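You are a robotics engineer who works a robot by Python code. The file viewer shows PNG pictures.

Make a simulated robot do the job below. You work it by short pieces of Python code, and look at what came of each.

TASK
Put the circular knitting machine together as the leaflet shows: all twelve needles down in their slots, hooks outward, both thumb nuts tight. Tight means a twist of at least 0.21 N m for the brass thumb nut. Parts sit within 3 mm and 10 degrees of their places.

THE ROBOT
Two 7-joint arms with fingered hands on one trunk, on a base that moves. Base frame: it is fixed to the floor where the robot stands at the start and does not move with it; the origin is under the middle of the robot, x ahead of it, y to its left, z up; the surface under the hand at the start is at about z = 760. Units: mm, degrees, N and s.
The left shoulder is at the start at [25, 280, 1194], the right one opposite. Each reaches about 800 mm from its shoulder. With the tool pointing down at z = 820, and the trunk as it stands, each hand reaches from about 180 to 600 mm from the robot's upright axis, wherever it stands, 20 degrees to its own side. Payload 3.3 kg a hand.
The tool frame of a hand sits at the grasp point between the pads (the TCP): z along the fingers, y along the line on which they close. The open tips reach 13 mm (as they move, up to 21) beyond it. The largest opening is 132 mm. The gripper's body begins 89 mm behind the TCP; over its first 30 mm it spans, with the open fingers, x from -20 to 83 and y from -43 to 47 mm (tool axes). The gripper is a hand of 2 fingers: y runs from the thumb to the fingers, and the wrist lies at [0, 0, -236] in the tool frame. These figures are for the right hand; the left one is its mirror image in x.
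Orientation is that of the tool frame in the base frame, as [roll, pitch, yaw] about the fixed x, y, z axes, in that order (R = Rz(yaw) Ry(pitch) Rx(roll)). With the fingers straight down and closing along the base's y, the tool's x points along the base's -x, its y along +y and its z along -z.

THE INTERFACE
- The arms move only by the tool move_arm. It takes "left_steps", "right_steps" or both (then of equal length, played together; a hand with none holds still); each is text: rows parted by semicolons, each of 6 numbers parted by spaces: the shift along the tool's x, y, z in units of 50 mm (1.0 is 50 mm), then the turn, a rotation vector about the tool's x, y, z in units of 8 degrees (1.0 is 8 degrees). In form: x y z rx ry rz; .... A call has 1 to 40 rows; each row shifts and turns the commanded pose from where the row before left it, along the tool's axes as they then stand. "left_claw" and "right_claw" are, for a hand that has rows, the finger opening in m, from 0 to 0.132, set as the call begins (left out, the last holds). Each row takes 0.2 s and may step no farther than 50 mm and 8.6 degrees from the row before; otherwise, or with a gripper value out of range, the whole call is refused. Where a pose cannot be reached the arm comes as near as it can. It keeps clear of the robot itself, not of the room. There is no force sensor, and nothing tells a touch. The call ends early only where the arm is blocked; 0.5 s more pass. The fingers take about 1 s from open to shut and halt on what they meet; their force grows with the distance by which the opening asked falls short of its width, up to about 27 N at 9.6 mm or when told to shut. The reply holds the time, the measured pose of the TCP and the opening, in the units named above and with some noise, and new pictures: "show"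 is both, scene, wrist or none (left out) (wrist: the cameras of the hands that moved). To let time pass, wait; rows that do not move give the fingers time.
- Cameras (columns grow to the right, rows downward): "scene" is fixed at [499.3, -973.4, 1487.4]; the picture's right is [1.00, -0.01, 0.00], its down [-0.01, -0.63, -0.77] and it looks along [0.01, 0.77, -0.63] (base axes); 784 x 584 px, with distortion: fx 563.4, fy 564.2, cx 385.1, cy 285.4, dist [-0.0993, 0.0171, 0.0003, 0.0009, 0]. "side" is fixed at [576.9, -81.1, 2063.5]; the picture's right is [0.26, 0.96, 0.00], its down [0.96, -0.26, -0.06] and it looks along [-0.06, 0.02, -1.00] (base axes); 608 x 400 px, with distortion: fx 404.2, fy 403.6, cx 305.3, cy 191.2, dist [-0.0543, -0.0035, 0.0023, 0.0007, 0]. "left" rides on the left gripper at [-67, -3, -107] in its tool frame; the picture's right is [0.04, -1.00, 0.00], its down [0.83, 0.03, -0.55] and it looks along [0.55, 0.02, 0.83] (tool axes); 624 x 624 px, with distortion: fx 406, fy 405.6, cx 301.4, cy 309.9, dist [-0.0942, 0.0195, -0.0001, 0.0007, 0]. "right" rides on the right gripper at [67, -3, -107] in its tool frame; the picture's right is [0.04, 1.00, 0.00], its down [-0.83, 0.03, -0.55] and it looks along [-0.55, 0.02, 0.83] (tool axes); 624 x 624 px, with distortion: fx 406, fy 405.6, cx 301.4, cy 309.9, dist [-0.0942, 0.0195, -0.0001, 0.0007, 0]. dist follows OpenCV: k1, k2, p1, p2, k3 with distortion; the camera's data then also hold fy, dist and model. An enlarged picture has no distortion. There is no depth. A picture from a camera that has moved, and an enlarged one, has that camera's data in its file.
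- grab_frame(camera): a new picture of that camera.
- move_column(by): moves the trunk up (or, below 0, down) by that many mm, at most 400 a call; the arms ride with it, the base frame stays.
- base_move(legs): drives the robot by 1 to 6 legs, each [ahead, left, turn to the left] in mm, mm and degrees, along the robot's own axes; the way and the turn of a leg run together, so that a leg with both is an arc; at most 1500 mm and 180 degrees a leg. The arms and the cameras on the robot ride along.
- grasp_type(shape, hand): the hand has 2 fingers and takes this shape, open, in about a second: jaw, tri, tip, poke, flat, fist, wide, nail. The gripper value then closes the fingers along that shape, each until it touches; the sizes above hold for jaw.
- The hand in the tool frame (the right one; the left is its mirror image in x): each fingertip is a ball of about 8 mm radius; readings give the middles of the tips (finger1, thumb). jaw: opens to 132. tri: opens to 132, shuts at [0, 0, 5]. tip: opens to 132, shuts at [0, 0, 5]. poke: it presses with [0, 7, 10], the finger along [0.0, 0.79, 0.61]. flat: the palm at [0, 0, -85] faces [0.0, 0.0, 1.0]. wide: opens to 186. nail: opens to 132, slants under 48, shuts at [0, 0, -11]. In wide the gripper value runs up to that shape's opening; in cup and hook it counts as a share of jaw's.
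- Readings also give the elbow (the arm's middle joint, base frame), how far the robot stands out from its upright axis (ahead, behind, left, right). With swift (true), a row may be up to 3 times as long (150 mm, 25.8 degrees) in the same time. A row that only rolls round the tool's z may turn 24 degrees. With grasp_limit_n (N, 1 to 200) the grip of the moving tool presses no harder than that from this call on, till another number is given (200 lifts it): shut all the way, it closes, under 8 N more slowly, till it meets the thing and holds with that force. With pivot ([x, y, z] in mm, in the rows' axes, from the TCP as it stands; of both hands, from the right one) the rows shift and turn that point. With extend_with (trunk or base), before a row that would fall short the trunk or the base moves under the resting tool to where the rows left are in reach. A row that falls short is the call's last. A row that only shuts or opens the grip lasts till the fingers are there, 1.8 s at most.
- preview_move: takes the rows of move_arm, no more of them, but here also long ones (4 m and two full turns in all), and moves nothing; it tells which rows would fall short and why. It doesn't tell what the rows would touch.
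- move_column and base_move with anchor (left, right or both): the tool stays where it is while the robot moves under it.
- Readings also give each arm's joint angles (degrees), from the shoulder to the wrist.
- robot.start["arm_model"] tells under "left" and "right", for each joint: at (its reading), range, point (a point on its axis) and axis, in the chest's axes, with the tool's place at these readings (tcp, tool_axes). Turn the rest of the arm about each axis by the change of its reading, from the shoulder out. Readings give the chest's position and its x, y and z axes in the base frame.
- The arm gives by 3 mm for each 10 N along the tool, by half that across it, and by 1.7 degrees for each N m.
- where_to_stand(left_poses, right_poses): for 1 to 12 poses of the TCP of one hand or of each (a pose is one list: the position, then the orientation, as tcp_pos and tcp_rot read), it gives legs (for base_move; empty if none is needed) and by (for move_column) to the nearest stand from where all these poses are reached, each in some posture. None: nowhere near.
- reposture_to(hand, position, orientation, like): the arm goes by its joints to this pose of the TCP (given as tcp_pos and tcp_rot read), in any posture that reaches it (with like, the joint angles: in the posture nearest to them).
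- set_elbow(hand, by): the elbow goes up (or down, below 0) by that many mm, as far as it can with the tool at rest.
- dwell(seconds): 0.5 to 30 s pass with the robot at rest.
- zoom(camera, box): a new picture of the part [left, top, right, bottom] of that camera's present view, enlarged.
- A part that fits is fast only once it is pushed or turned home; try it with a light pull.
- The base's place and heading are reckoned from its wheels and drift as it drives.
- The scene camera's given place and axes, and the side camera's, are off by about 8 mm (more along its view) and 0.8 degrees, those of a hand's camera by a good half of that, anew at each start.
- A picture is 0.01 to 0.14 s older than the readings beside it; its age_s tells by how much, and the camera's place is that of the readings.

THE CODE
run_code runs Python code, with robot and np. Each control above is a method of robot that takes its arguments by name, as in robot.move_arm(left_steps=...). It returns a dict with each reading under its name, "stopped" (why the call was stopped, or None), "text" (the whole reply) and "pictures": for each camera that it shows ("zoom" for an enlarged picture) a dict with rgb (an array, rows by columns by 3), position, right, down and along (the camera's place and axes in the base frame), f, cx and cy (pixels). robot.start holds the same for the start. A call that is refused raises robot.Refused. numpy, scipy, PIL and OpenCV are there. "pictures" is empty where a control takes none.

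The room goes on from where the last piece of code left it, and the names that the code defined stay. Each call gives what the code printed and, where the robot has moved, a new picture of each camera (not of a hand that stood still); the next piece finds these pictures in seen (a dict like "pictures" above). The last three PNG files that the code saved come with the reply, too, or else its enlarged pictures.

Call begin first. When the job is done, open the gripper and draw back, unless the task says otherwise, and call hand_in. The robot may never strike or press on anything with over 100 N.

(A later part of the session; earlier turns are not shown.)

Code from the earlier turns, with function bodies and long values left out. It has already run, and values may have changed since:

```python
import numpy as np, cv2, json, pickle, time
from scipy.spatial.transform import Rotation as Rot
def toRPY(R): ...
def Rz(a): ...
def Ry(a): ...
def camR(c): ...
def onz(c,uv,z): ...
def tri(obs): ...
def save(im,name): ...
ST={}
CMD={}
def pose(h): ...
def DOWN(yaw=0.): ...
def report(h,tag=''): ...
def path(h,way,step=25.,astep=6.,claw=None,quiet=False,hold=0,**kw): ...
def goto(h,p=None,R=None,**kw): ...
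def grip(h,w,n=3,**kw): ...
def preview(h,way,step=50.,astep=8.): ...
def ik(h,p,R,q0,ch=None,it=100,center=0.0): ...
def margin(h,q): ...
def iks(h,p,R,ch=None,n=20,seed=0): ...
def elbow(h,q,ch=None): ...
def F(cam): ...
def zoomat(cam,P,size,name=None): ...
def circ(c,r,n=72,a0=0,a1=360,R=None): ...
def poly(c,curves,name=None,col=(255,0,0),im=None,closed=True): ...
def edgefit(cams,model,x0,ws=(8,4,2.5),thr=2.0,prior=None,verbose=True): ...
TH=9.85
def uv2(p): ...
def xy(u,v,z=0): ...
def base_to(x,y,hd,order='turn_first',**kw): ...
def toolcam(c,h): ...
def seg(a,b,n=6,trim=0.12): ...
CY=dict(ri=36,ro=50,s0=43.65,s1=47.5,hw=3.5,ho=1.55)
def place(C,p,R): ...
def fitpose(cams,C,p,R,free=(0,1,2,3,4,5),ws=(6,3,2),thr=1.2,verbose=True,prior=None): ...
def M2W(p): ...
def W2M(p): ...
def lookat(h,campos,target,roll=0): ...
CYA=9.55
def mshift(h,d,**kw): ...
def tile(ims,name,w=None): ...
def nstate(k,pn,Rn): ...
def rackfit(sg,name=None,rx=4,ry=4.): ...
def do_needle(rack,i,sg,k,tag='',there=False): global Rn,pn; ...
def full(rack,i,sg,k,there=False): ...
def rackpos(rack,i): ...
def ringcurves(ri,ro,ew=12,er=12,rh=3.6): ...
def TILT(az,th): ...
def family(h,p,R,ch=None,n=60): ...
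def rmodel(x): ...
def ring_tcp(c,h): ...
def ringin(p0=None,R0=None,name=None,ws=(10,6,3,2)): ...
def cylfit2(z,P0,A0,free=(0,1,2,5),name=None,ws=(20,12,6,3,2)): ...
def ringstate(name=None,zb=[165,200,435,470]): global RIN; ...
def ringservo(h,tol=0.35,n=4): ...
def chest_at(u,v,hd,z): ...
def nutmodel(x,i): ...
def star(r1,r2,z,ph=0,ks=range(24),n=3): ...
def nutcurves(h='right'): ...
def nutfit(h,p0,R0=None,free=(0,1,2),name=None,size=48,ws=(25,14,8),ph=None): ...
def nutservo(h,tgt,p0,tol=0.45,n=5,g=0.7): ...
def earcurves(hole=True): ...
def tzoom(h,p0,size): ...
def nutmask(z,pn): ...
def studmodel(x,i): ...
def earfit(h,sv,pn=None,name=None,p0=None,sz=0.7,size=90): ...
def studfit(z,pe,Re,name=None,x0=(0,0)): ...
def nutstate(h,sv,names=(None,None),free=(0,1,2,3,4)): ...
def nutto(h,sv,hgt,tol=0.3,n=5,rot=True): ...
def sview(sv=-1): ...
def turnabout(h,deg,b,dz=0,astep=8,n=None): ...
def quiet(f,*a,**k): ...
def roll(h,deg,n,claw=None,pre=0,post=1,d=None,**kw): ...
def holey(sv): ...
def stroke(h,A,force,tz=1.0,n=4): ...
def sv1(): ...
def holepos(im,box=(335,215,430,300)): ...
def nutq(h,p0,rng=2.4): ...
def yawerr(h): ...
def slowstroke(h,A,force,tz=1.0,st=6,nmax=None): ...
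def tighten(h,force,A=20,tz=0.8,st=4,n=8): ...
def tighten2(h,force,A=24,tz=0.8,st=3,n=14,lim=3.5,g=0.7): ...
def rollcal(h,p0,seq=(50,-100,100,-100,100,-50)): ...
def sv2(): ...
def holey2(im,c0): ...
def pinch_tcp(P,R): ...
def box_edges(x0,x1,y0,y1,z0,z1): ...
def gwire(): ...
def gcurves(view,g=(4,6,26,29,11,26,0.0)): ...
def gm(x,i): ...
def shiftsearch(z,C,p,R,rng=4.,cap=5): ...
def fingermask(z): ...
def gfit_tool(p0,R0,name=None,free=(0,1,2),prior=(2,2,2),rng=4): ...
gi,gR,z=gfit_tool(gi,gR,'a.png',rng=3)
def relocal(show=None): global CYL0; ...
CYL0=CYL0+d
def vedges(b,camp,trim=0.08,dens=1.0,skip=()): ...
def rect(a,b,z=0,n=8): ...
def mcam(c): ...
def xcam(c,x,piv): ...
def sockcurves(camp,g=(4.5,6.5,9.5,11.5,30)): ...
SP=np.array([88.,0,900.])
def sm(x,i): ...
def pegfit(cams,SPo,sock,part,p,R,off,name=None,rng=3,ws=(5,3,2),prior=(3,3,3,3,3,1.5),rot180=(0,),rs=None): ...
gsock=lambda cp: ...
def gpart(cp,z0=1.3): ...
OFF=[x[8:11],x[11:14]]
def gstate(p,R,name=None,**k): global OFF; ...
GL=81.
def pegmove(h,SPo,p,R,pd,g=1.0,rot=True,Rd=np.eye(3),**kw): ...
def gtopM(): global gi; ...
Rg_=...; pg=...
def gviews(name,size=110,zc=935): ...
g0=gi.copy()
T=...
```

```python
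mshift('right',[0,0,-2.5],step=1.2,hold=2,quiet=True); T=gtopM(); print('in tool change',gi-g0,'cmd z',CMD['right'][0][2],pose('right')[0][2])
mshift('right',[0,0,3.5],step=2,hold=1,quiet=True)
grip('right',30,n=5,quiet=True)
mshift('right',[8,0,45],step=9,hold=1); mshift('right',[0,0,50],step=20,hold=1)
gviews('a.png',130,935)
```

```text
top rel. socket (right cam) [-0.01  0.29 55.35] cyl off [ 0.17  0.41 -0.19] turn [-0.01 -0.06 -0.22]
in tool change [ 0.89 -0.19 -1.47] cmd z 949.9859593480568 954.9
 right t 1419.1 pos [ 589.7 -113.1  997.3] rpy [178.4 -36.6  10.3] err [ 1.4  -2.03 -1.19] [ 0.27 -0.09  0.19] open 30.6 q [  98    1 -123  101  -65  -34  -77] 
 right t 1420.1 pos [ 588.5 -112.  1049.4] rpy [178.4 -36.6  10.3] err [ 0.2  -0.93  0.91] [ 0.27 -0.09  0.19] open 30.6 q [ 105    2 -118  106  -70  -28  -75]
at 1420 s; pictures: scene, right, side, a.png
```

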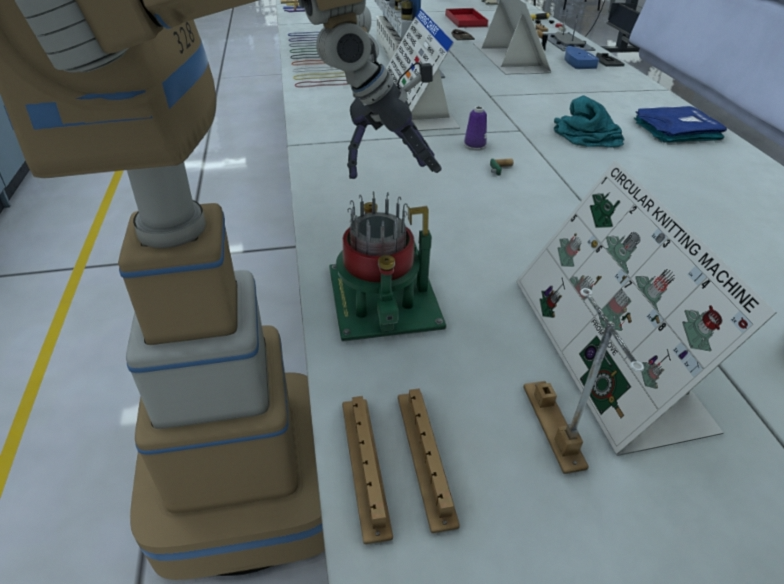

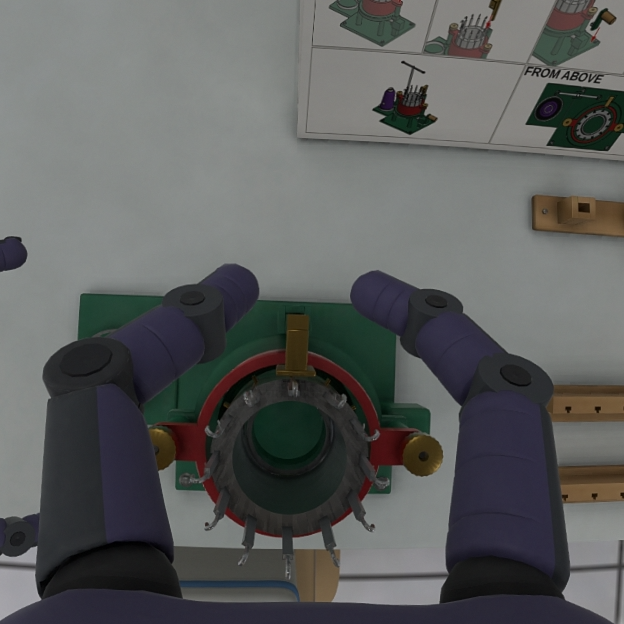

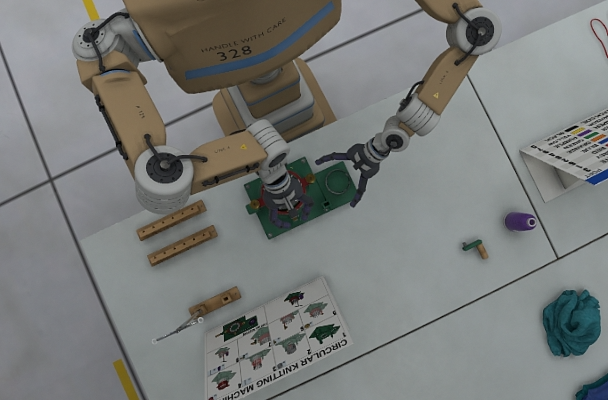

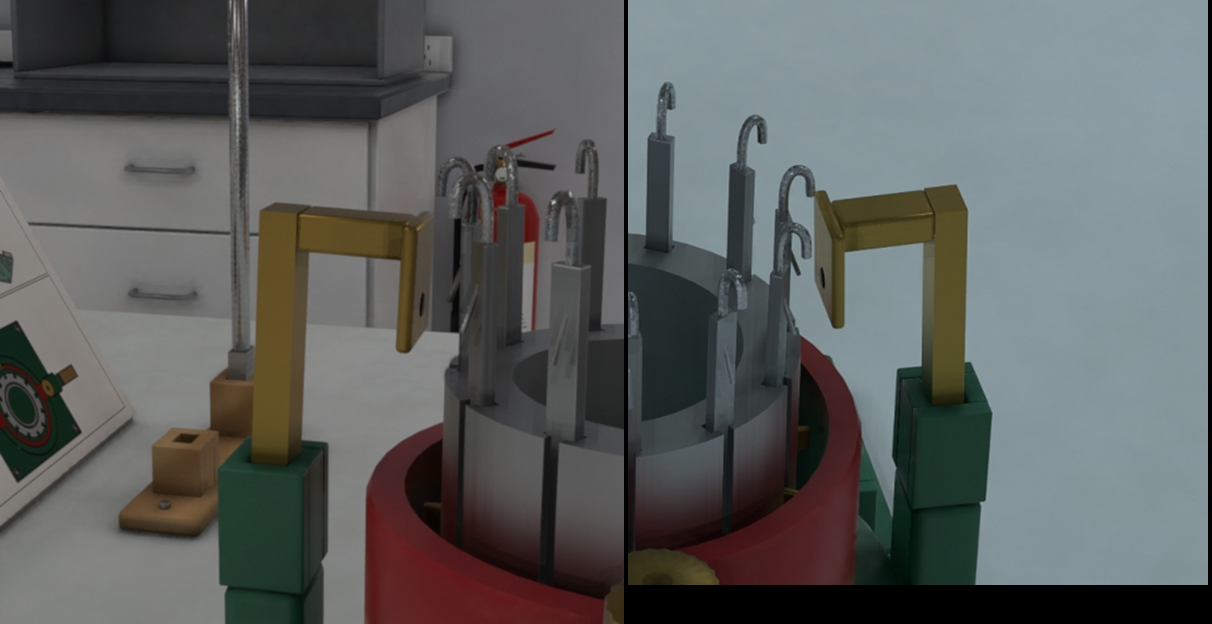

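```python
gpart0=gpart
def gpart(cp): return vedges((-4,4,-6,6,28,GL),cp,trim=0.04,dens=0.6,skip=((2,0),))+vedges((-30,-27,-11,11,GL-26,GL-1),cp,trim=0.15,skip=((2,1),))
def gstate2(p,R,name=None,**k):
    global OFF
    P=M2W(SP+[-5,0,18]); cams=[mcam(zoomat('left',P,110)),mcam(zoomat('scene',P,125))]
    p,R,OFF=pegfit(cams,SP,gsock,gpart,p,R,OFF,name,**k); a=Rot.from_matrix(R).as_rotvec(degrees=True)
    print('foot rel. socket',p,'turn',a,'at mouth',p+R@[0,0,26],'top',p+R@[0,0,GL]); return p,R
pg,Rg_=gstate2(np.array([0.3,0,-26.]),Ry(-2),'a.png',rng=2,rs=2,ws=(6,4,2.5,2))
```

```text
foot rel. socket [  0.52   0.52 -25.26] turn [ 1.1  -2.11 -0.25] at mouth [-0.44  0.02  0.72] top [-2.46 -1.03 55.67]
at 1420 s; pictures: a.png
```

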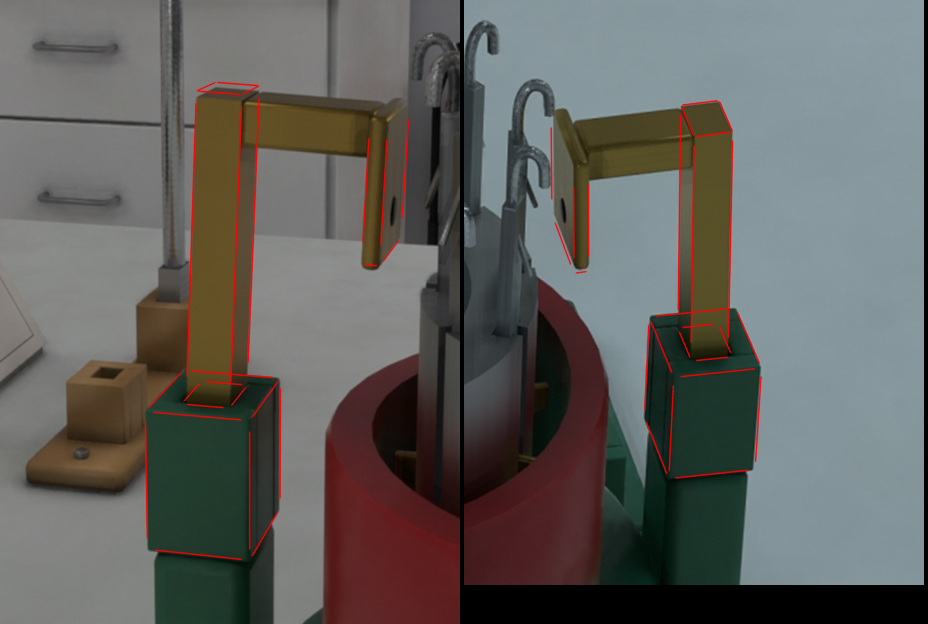

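```python
goto('left',M2W([-90,400,1100]),DOWN(CYA-20),step=30,astep=8,quiet=True)
GB0=M2W([0,-125,810])
pr1,Rr1=lookat('right',M2W([-70,-330,930]),GB0)
way=[(M2W([20,-220,1060]),DOWN(CYA+130)),(pr1+[0,0,60],Rr1),(pr1,Rr1)]
print(W2M(pr1),toRPY(Rr1)); t=preview('right',way); print(t)
if 'every row' in t:
    path('right',way,step=25,astep=8,claw=132,hold=1)
    zG1=zoomat('right',GB0,90); zGs=zoomat('scene',GB0,110)
    tile([np.rot90(zG1['rgb'],2),zGs['rgb']],'a.png')
```

```text
[ -35.57 -227.51  866.16] [ 178.78   27.45 -101.96]
every row is in reach
right fingertips at the last pose, as now bent (base frame): [[481.0, -351.0, 861.0], [527.0, -360.0, 860.0]]
 right t 1429.5 pos [ 503.6 -357.7  864.4] rpy [ 178.8   27.7 -102.1] err [ 0.25 -0.17 -1.76] [ 0.24 -0.07 -0.15] open 131.5 q [  70   65 -117   96  -26    6  -40]
at 1430 s; pictures: scene, right, left, side, a.png
```

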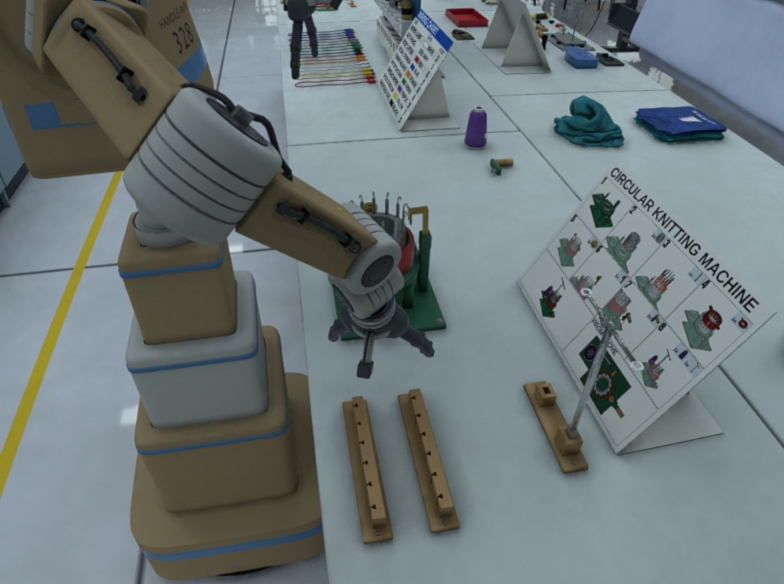

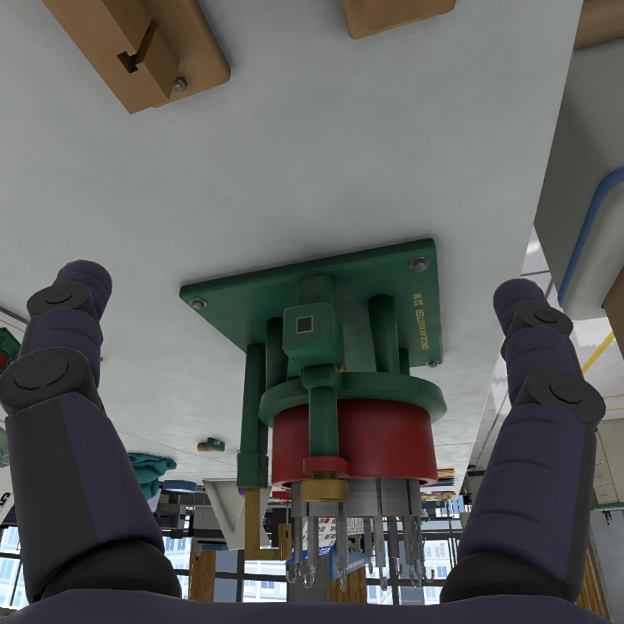

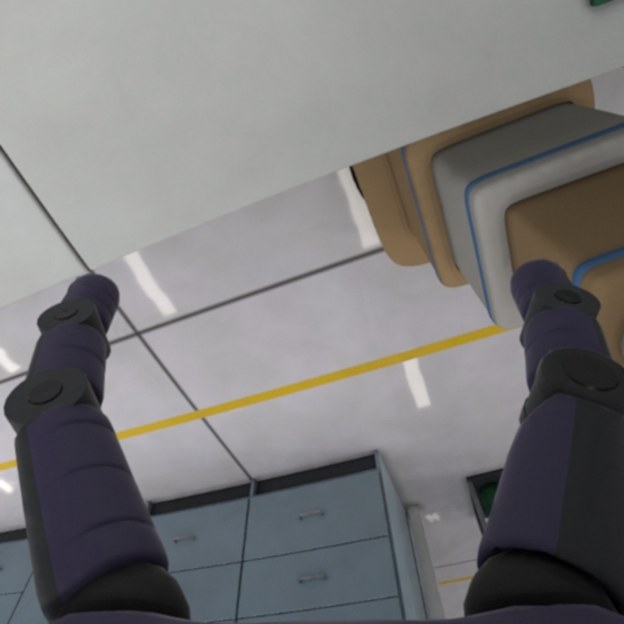

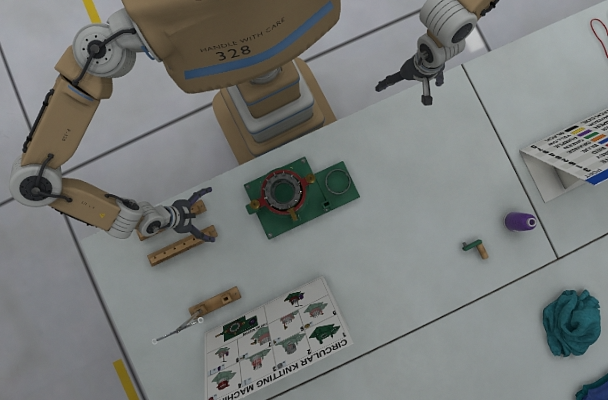

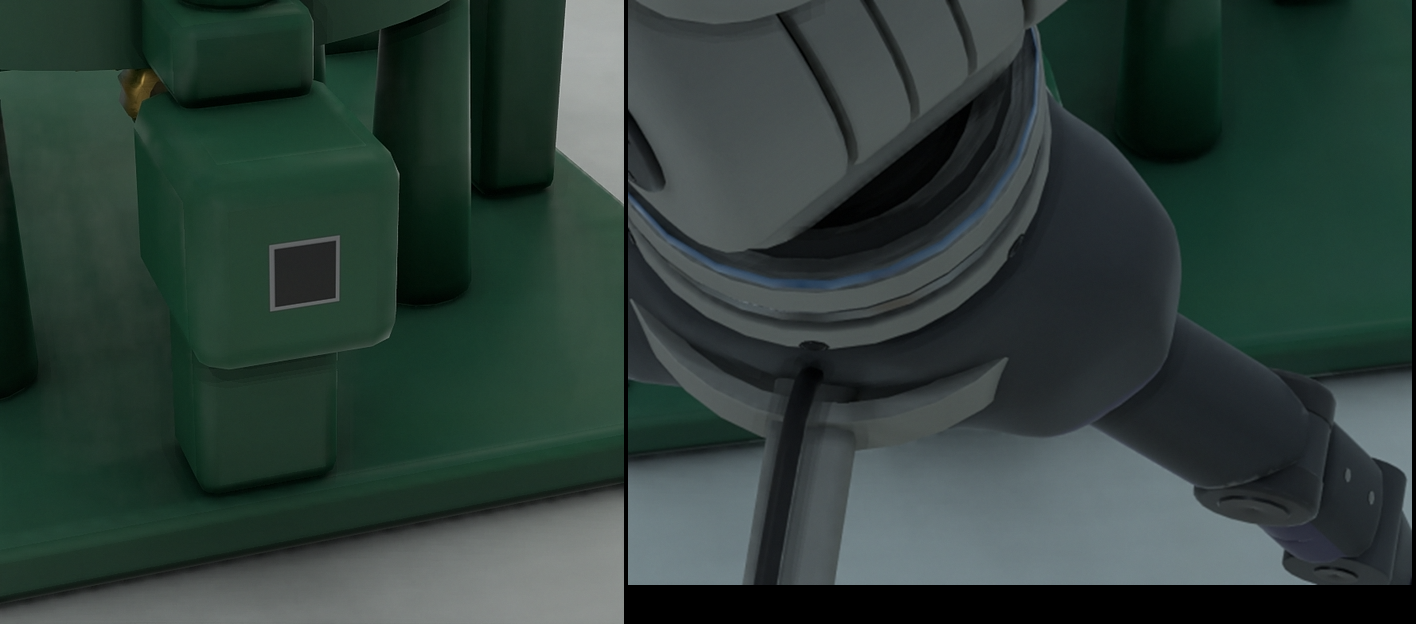

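```python
zG1w=zoomat('right',M2W([0,-110,795]),190)
pr2,Rr2=lookat('right',M2W([40,-260,1020]),GB0)
goto('right',pr2,Rr2,step=25,astep=8,hold=1); print(W2M(pr2))
zG2=zoomat('right',GB0,90); zG2w=zoomat('right',M2W([0,-110,795]),190)
tile([zG1w['rgb'],zG2w['rgb']],'a.png'); tile([zG1['rgb'],zG2['rgb']],'b.png')
```

```text
right t 1431.9 pos [ 553.3 -318.2  911.9] rpy [-179.8    0.3  -66.5] err [-0.04 -1.15 -1.93] [ 0.08 -0.2  -0.2 ] open 131.5 q [  90   36 -122   91  -57   -1  -47] 
[  20.45 -195.88  913.83]
at 1432 s; pictures: scene, right, side, a.png, b.png
```

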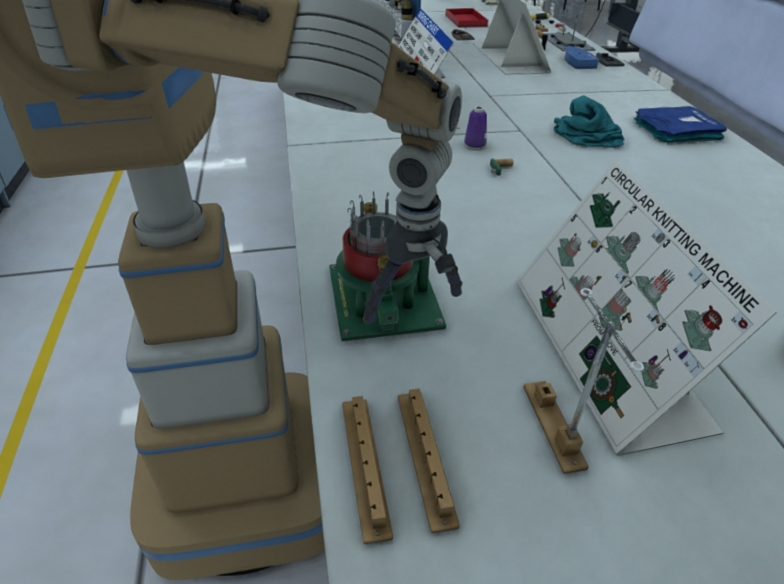

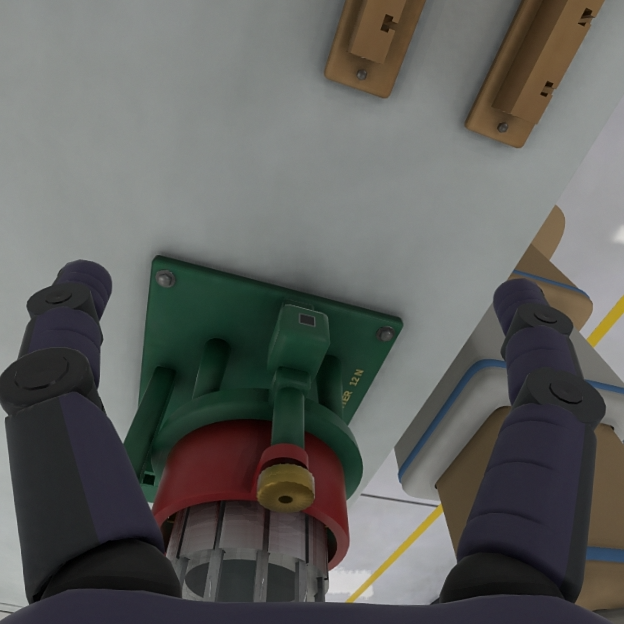

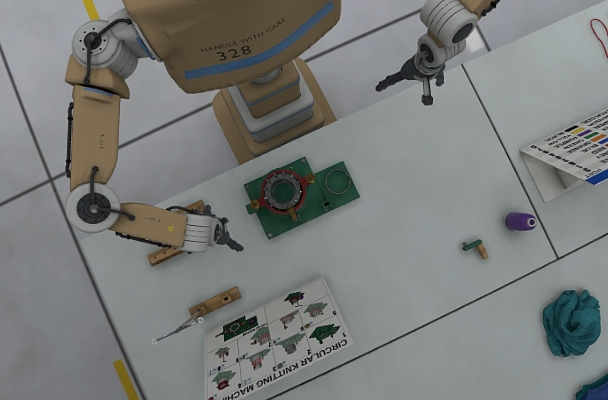

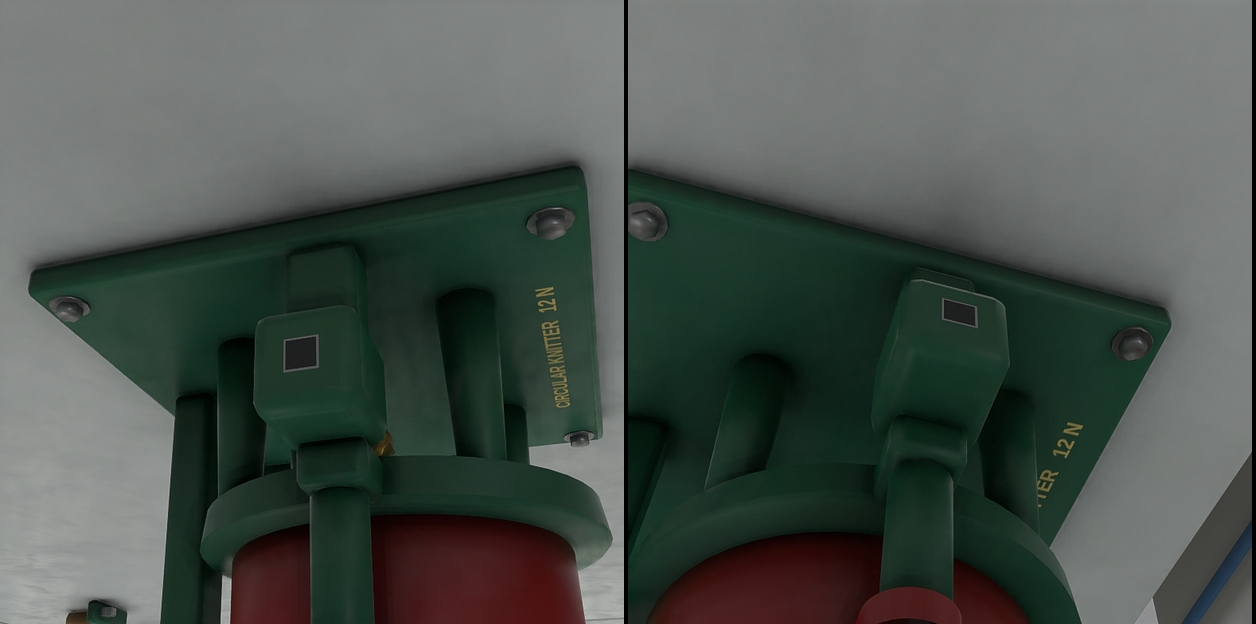

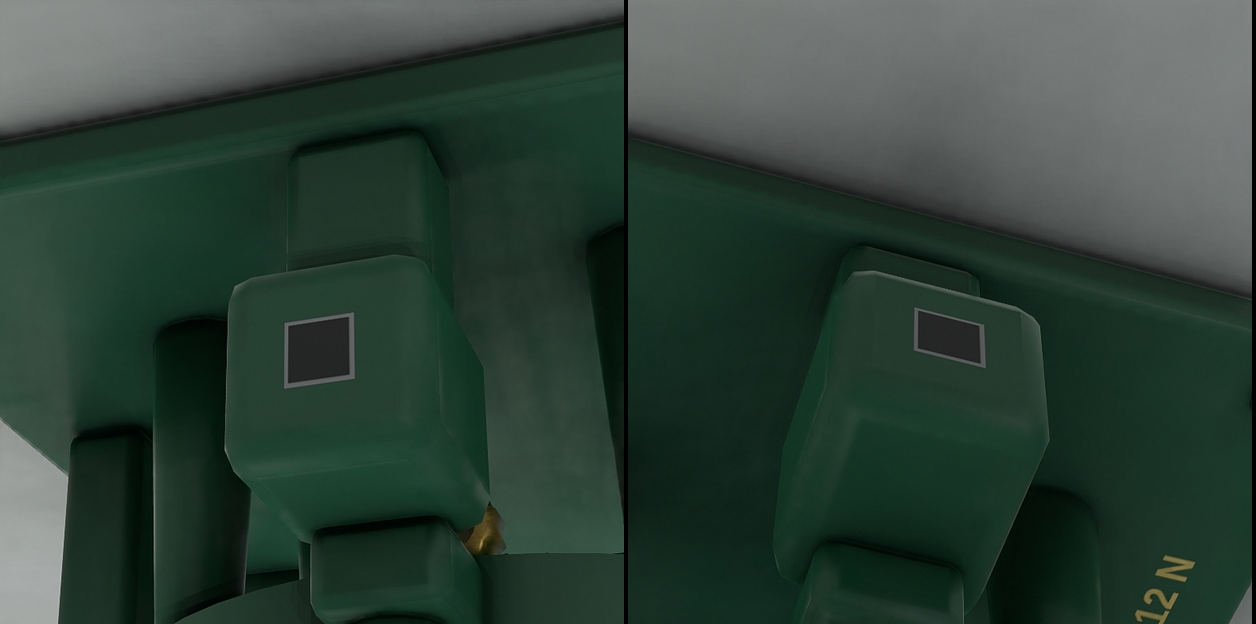

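```python
for k,o in {'s1':[(zG1,(284,322)),(zG2,(914-628,308))],'s2':[(zG1,(354,312)),(zG2,(985-628,325))],'s3':[(zG1,(355,379)),(zG2,(986-628,368))],'s4':[(zG1,(284,389)),(zG2,(914-628,351))],
            'b1':[(zG1w,(551,224)),(zG2w,(1132-628,344))],'b2':[(zG1w,(69,309)),(zG2w,(645-628,221))]}.items():
    P,e=tri(o); print(k,W2M(P),e)
src='''
def rbox_sil(b,r,camp,n=10,trim=0.05):
    """straight parts of the outline of a box with rounded edges"""
    lo=np.array(b[0::2],float)+r; hi=np.array(b[1::2],float)-r; E=[]
    for ax in range(3):
        a1,a2=[i for i in range(3) if i!=ax]
        for s1 in (0,1):
            for s2 in (0,1):
                P=lo.copy(); P[a1]=(lo,hi)[s1][a1]; P[a2]=(lo,hi)[s2][a2]; Q=P.copy(); Q[ax]=hi[ax]
                w=np.array([camp[a1]-P[a1],camp[a2]-P[a2]]); D=np.linalg.norm(w); w=w/D
                for sg in (1,-1):
                    nn=w*r/D+sg*np.array([-w[1],w[0]])*np.sqrt(1-(r/D)**2)
                    if nn[0]*(2*s1-1)>=0 and nn[1]*(2*s2-1)>=0:
                        o=np.zeros(3); o[a1],o[a2]=nn*r; E.append(seg(P+o,Q+o,n,trim))
    return E
'''
open('lib28.py','w').write(src); exec(src)
```

```text
s1 [   3.98 -125.39  811.24] [0.08, 0.08]
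s2 [  -6.71 -125.57  811.48] [0.03, 0.03]
s3 [  -6.62 -125.58  822.09] [0.04, 0.04]
s4 [   3.92 -125.58  822.07] [0.04, 0.04]
b1 [-74.47 -97.99 770.22] [0.49, 0.49]
b2 [ 96.89 -99.55 770.27] [0.33, 0.33]
at 1432 s; pictures: none, as the robot has not moved
```

```python
SK=np.array([0.,-125.4,816.7])
def frame_sq(a): return [seg([a,0,-a],[a,0,a],8),seg([-a,0,-a],[-a,0,a],8),seg([-a,0,a],[a,0,a],8),seg([-a,0,-a],[a,0,-a],8)]
cams=[mcam(zG1),mcam(zG2)]
def gbm(x,i):
    p=SK+x[6+3*i:9+3*i]; b=(-x[0],x[0],x[1],x[2],-x[3],x[4])
    return place(frame_sq(5.35)+rbox_sil(b,x[5],cams[i]['position']-SK),p,np.eye(3))
x0=np.array([16,0.2,44,16,16,4,-1.35,-0.1,0,-1.35,-0.1,0.])
tile([poly(c,gbm(x0,i),closed=False) for i,c in enumerate(cams)],'a.png')
x=edgefit(cams,gbm,x0,ws=(8,5,3),thr=0.8,prior=[2,.3,5,2,2,1]+[.3]*6)
tile([poly(c,gbm(x,i),closed=False) for i,c in enumerate(cams)],'b.png')
```

```text
fit [15.71  0.6  42.65 16.5  15.78  3.79 -0.31  2.57 -0.88 -1.19  0.18  0.09] n 170 med 0.47
at 1432 s; pictures: a.png, b.png
```

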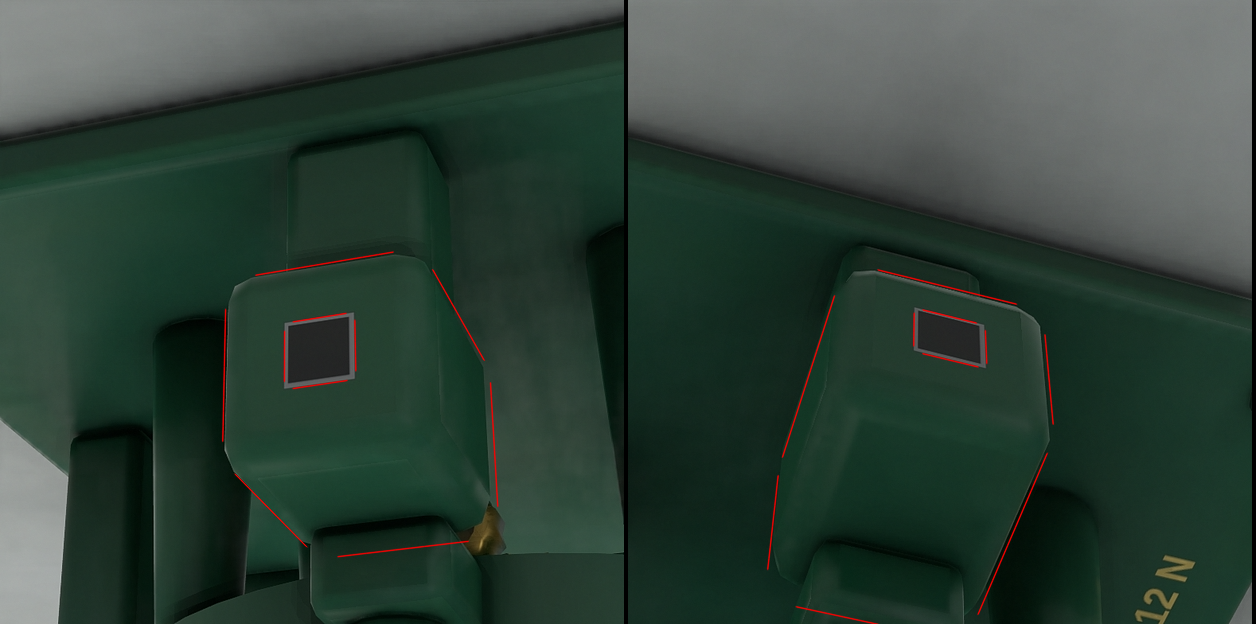

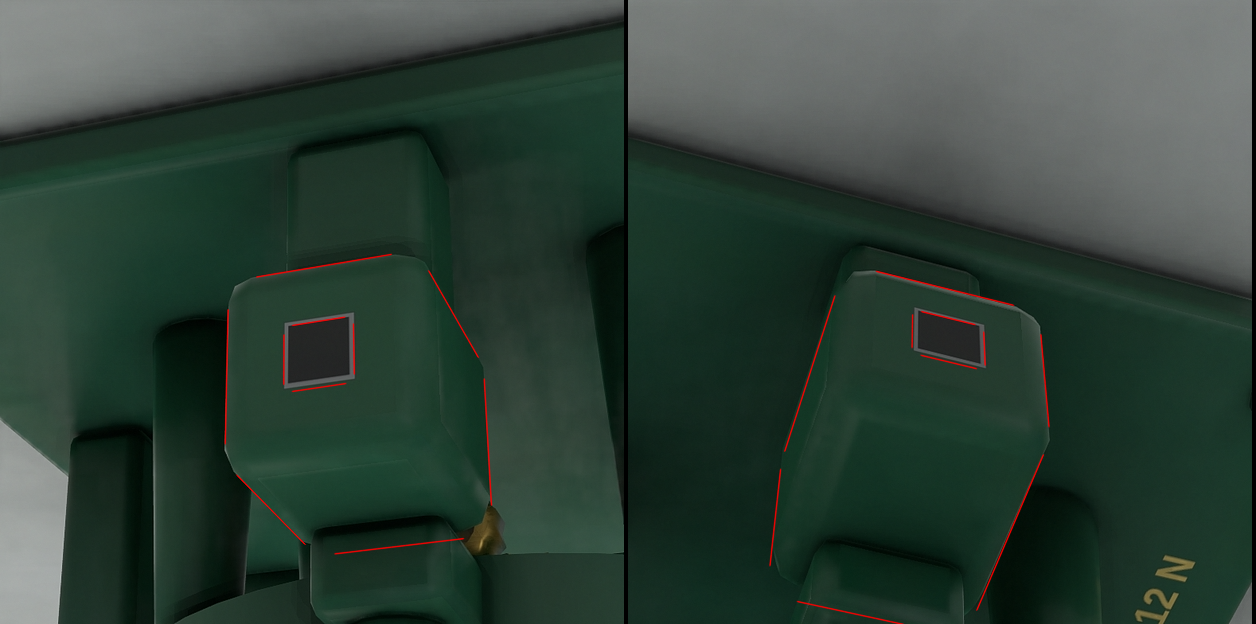

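```python
GBX=((-15.6,15.6,0.5,42.5,-15.6,15.6),3.8)
path('right',[(M2W([20,-200,1000]),None),(M2W([-40,-160,1090]),DOWN(CYA+60))],step=25,claw=40,hold=1)
CR=np.array([818.,414,775]); print(uv2(CR)); q0=np.array(ST['right_joint angles'])
for st in [(120,130,70,1230),(140,130,80,1230),(150,130,85,1260),(160,120,90,1260),(160,120,90,1300)]:
    ch=chest_at(*st); print(st)
    for P in (CR,CR+[0,0,200]):
        q,e,a=ik('right',P,DOWN(CYA),np.array([90,30,-115,70,-55,5,90.]),ch,center=0.2); q,e,a=ik('right',P,DOWN(CYA),q,ch)
        print('   ',q.round().astype(int),round(e,1),round(margin('right',q).min()),uv2(elbow('right',q,ch)).round())
# placing pose: tool z = +u, camera (tool x) = +v
Rpl=Rz(CYA)@np.array([[0,1,0],[0,0,1],[1,0,0.]]).T; print(np.linalg.det(Rpl))
for st in [(-150,-110,0,1200),(-200,-110,0,1200),(-150,-110,0,1260),(-150,-200,0,1260),(-100,-110,0,1300)]:
    ch=chest_at(*st); Q=iks('right',M2W([0,-165,860]),Rpl,ch,n=10); print(st,[(q.round().astype(int).tolist(),round(margin('right',q).min()),int(elbow('right',q,ch)[2])) for q in Q[:3]])
```

```text
right t 1434.9 pos [ 488.6 -293.1 1087.8] rpy [-179.8    0.3 -110.8] err [ 0.82 -1.41 -2.2 ] [ 0.21 -0.29 -0.35] open 39.9 q [ 118   40 -116  123  -73   14   22] 
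[876.76 267.96 775.  ]
(120, 130, 70, 1230)
    [  72   47 -147   21   -2   58  112] 93.6 0 [ 645.  168. 1144.]
    [ 111   43 -147   28  -64   66   59] 160.1 0 [ 641.  193. 1290.]
(140, 130, 80, 1230)
    [  64   61 -115   25  -53   35   59] 0.0 23 [ 682.  202. 1150.]
    [ 127   70 -147   44  -84   24   49] 1.5 0 [ 701.  160. 1283.]
(150, 130, 85, 1260)
    [ 47  69 -92  32 -52  26  57] 0.0 30 [ 699.  198. 1172.]
    [ 137   87 -135   50  -84    1   48] 48.7 0 [ 722.  142. 1275.]
(160, 120, 90, 1260)
    [ 26  79 -74  46 -46  22  65] 0.0 38 [ 720.  184. 1192.]
    [  3 115 -51  77 -48  34  78] 0.0 32 [ 712.  153. 1365.]
(160, 120, 90, 1300)
    [ 29  69 -85  31 -41  29  65] 0.0 29 [ 701.  208. 1190.]
    [  5 108 -51  74 -49  29  76] 0.0 35 [ 722.  152. 1373.]
0.9999999999999996
(-150, -110, 0, 1200) [([15, 2, -8, 67, 7, 8, 5], 25, 927), ([15, -6, 8, 67, -6, 8, -8], 17, 928)]
(-200, -110, 0, 1200) [([30, -10, 30, 45, -21, 12, -29], 13, 965), ([35, -14, 51, 40, -33, 7, -47], 9, 976)]
(-150, -110, 0, 1260) [([26, 5, -38, 35, 33, 20, 36], 28, 1010), ([27, -9, 40, 35, -33, 20, -40], 14, 1011), ([41, -9, 130, 11, -49, -31, -115], 9, 1029)]
(-150, -200, 0, 1260) [([29, -16, 36, 28, -27, 29, -46], 7, 1024), ([44, -4, -142, 13, 36, -48, 121], 5, 1038)]
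(-100, -110, 0, 1300) [([18, 4, -30, 37, 31, 29, 30], 27, 1032), ([19, -8, 35, 35, -34, 28, -37], 15, 1034), ([35, -9, 145, 9, -49, -44, -125], 2, 1051)]
at 1435 s; pictures: scene, right, side
```

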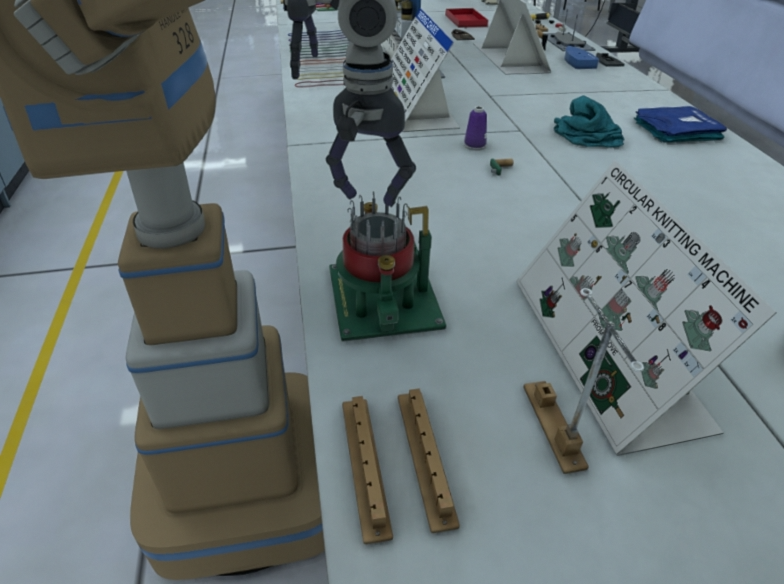

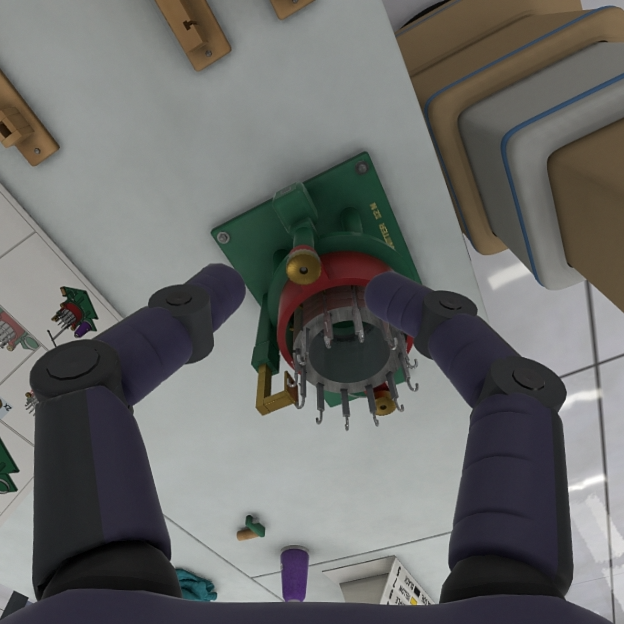

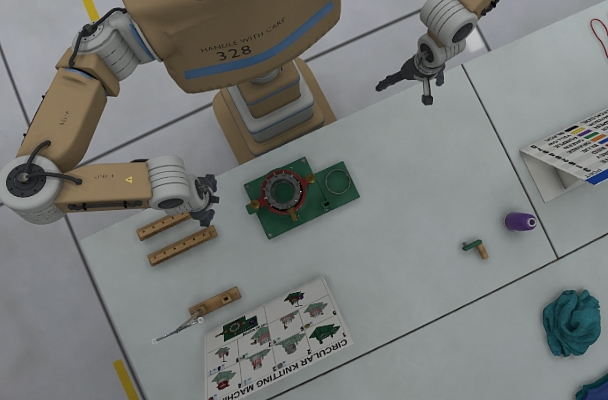

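```python
cs=F('scene'); print([uv2(onz(cs,uv,0)).round() for uv in ((72,108),(0,215))], ST['stands out'])
b=xy(60,70); base_to(b[0],b[1],TH+88,order='move_first')
b=xy(163,70); base_to(b[0],b[1],TH+88,order='move_first')
print(uv2(CMD['right'][0])); report('right')
way=[(CR*[1,1,0]+[0,0,1020],DOWN(CYA+60)),(CR*[1,1,0]+[0,0,980],DOWN(CYA))]
print(preview('right',way))
```

```text
[array([-1202.,  3156.,     0.]), array([-1211.,  1682.,     0.])] [396.0, 300.0, 537.0, 517.0]
base [41.9, 80.6, 96.7] None [396.0, 305.0, 538.0, 515.0]
base [151.5, 100.2, 97.9] None [396.0, 304.0, 538.0, 515.0]
[ 443.35  398.73 1087.8 ]
 right t 1442.0 pos [ 368.6  468.7 1087.8] rpy [179.9   0.  -23.8] err [0. 0. 0.] [0. 0. 0.] open 39.9 q [ 118   40 -116  122  -73   14   22] 
right hand would fall short: row 7, 8, 9 (row 7: joint 3, 5 at its end (1 is at the shoulder); short by 33.0 mm and 6.0 degrees; another posture of the arm reaches the last pose; with extend_with the robot looks for a place from which the rows are in reach)
right fingertips at the last pose, as now bent (base frame): [[815.0, 440.0, 976.0], [825.0, 384.0, 976.0]]
at 1442 s; pictures: scene, right, left, side
```

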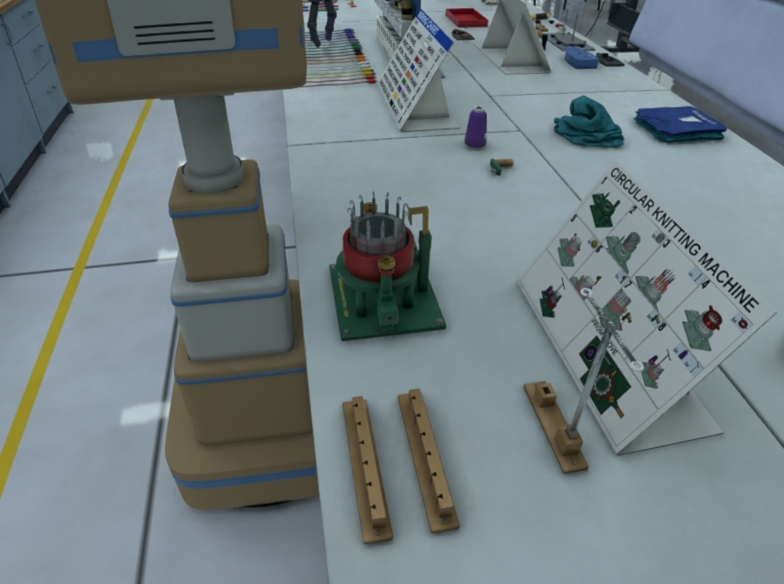

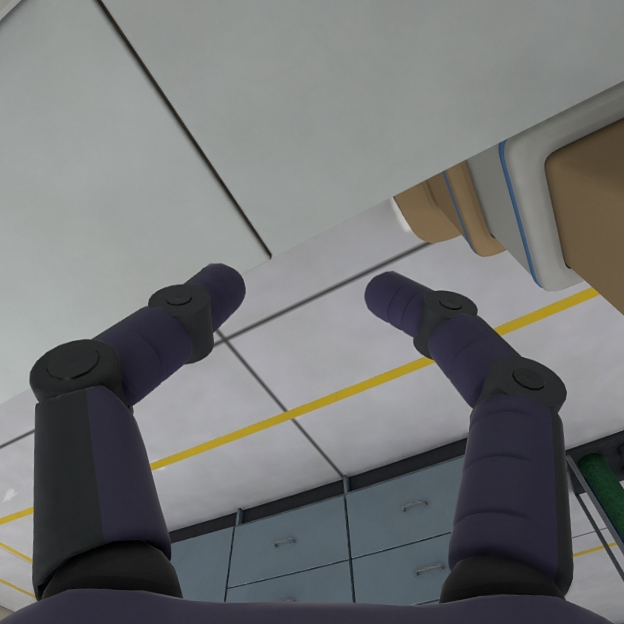

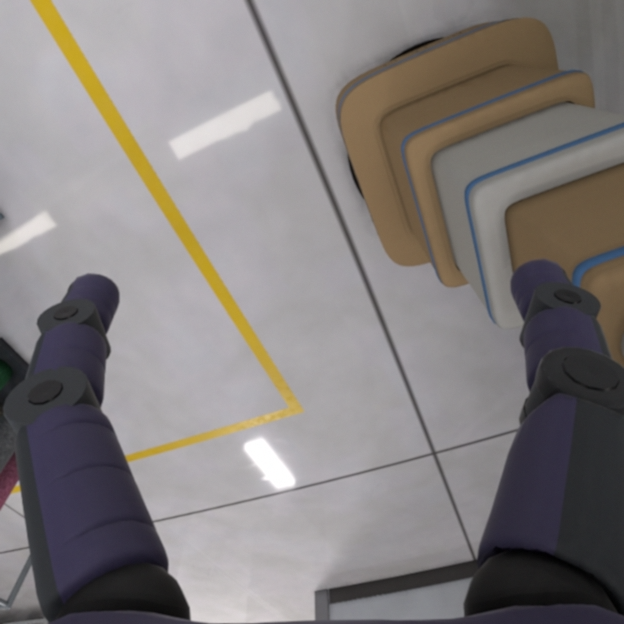

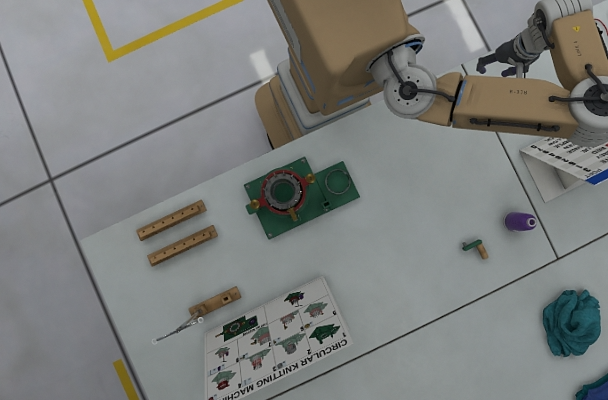

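```python
def simpath(h,way,q=None,n=6):
    q=np.array(ST[h+'_joint angles']) if q is None else q; p,R=CMD[h]
    for w in way:
        R1=w[1] if w[1] is not None else R; rv=Rot.from_matrix(R1@R.T).as_rotvec()
        for i in range(1,n+1): q,e,a=ik(h,p+(w[0]-p)*i/n,Rot.from_rotvec(rv*i/n).as_matrix()@R,q)
        p,R=np.array(w[0]),R1; print('   ',uv2(p).round(),q.round().astype(int),round(e,1),'elbow',uv2(elbow(h,q)).round())
way=[(xy(520,330,960),DOWN(CYA+100)),(xy(700,290,930),DOWN(CYA+50)),(xy(877,268,930),DOWN(CYA))]
simpath('right',way); print(preview('right',way))
```

```text
[520. 330. 960.] [ 100   57 -126  127  -64  -12   53] 0.0 elbow [ 680.  253. 1357.]
    [700. 290. 930.] [ 102   86 -130  104  -62   -6   55] 0.0 elbow [ 732.  118. 1333.]
    [877. 268. 930.] [  92   78 -134   53  -54   25   71] 0.0 elbow [ 725.  153. 1325.]
every row is in reach
right fingertips at the last pose, as now bent (base frame): [[816.0, 441.0, 926.0], [825.0, 385.0, 926.0]]
at 1442 s; pictures: scene, side
```

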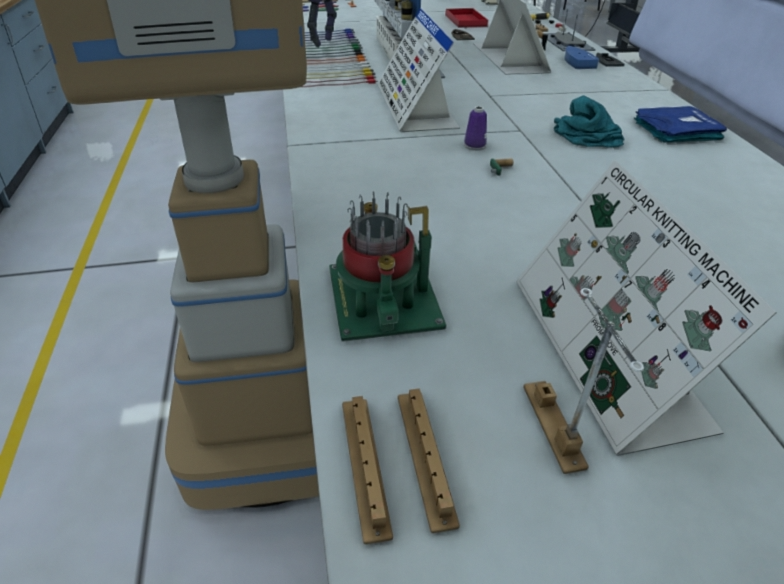

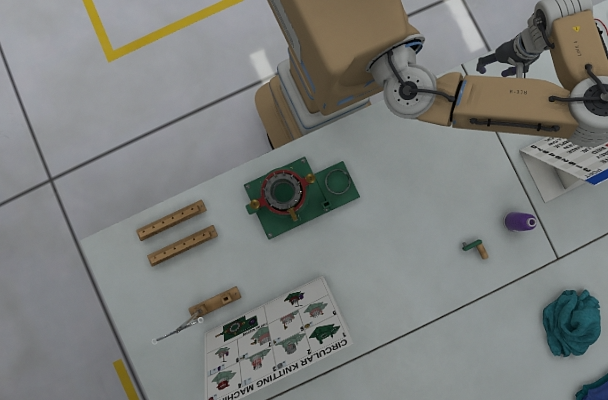

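```python
way=[(xy(520,370,980),DOWN(CYA+100)),(xy(700,340,935),DOWN(CYA+50)),(xy(790,300,930),DOWN(CYA+10))]
simpath('right',way); print(preview('right',way)[:100])
path('right',way,step=25,astep=8,claw=100,hold=1)
zC1=zoomat('right',CR,130); save(zC1['rgb'],'a.png'); zCs=zoomat('scene',CR,150); zCd=zoomat('side',CR,200); tile([zCs['rgb'],zCd['rgb']],'b.png')
```

```text
[520. 370. 980.] [ 103   54 -124  119  -66   -4   51] 0.0 elbow [ 668.  266. 1370.]
    [700. 340. 935.] [ 100   76 -129   95  -60    0   57] 0.0 elbow [ 722.  167. 1341.]
    [790. 300. 930.] [  98   83 -129   79  -60    7   76] 0.0 elbow [ 730.  134. 1333.]
every row is in reach
right fingertips at the last pose, as now bent (base frame): [[720.0, 456.0, 9
 right t 1446.6 pos [731.9 429.8 928.4] rpy [-179.9    0.2 -160.5] err [ 4.87 -0.92 -1.6 ] [-0.03 -0.22 -0.05] open 98.7 q [  91   84 -119   80  -62    4   75]
at 1447 s; pictures: scene, right, side, a.png, b.png
```

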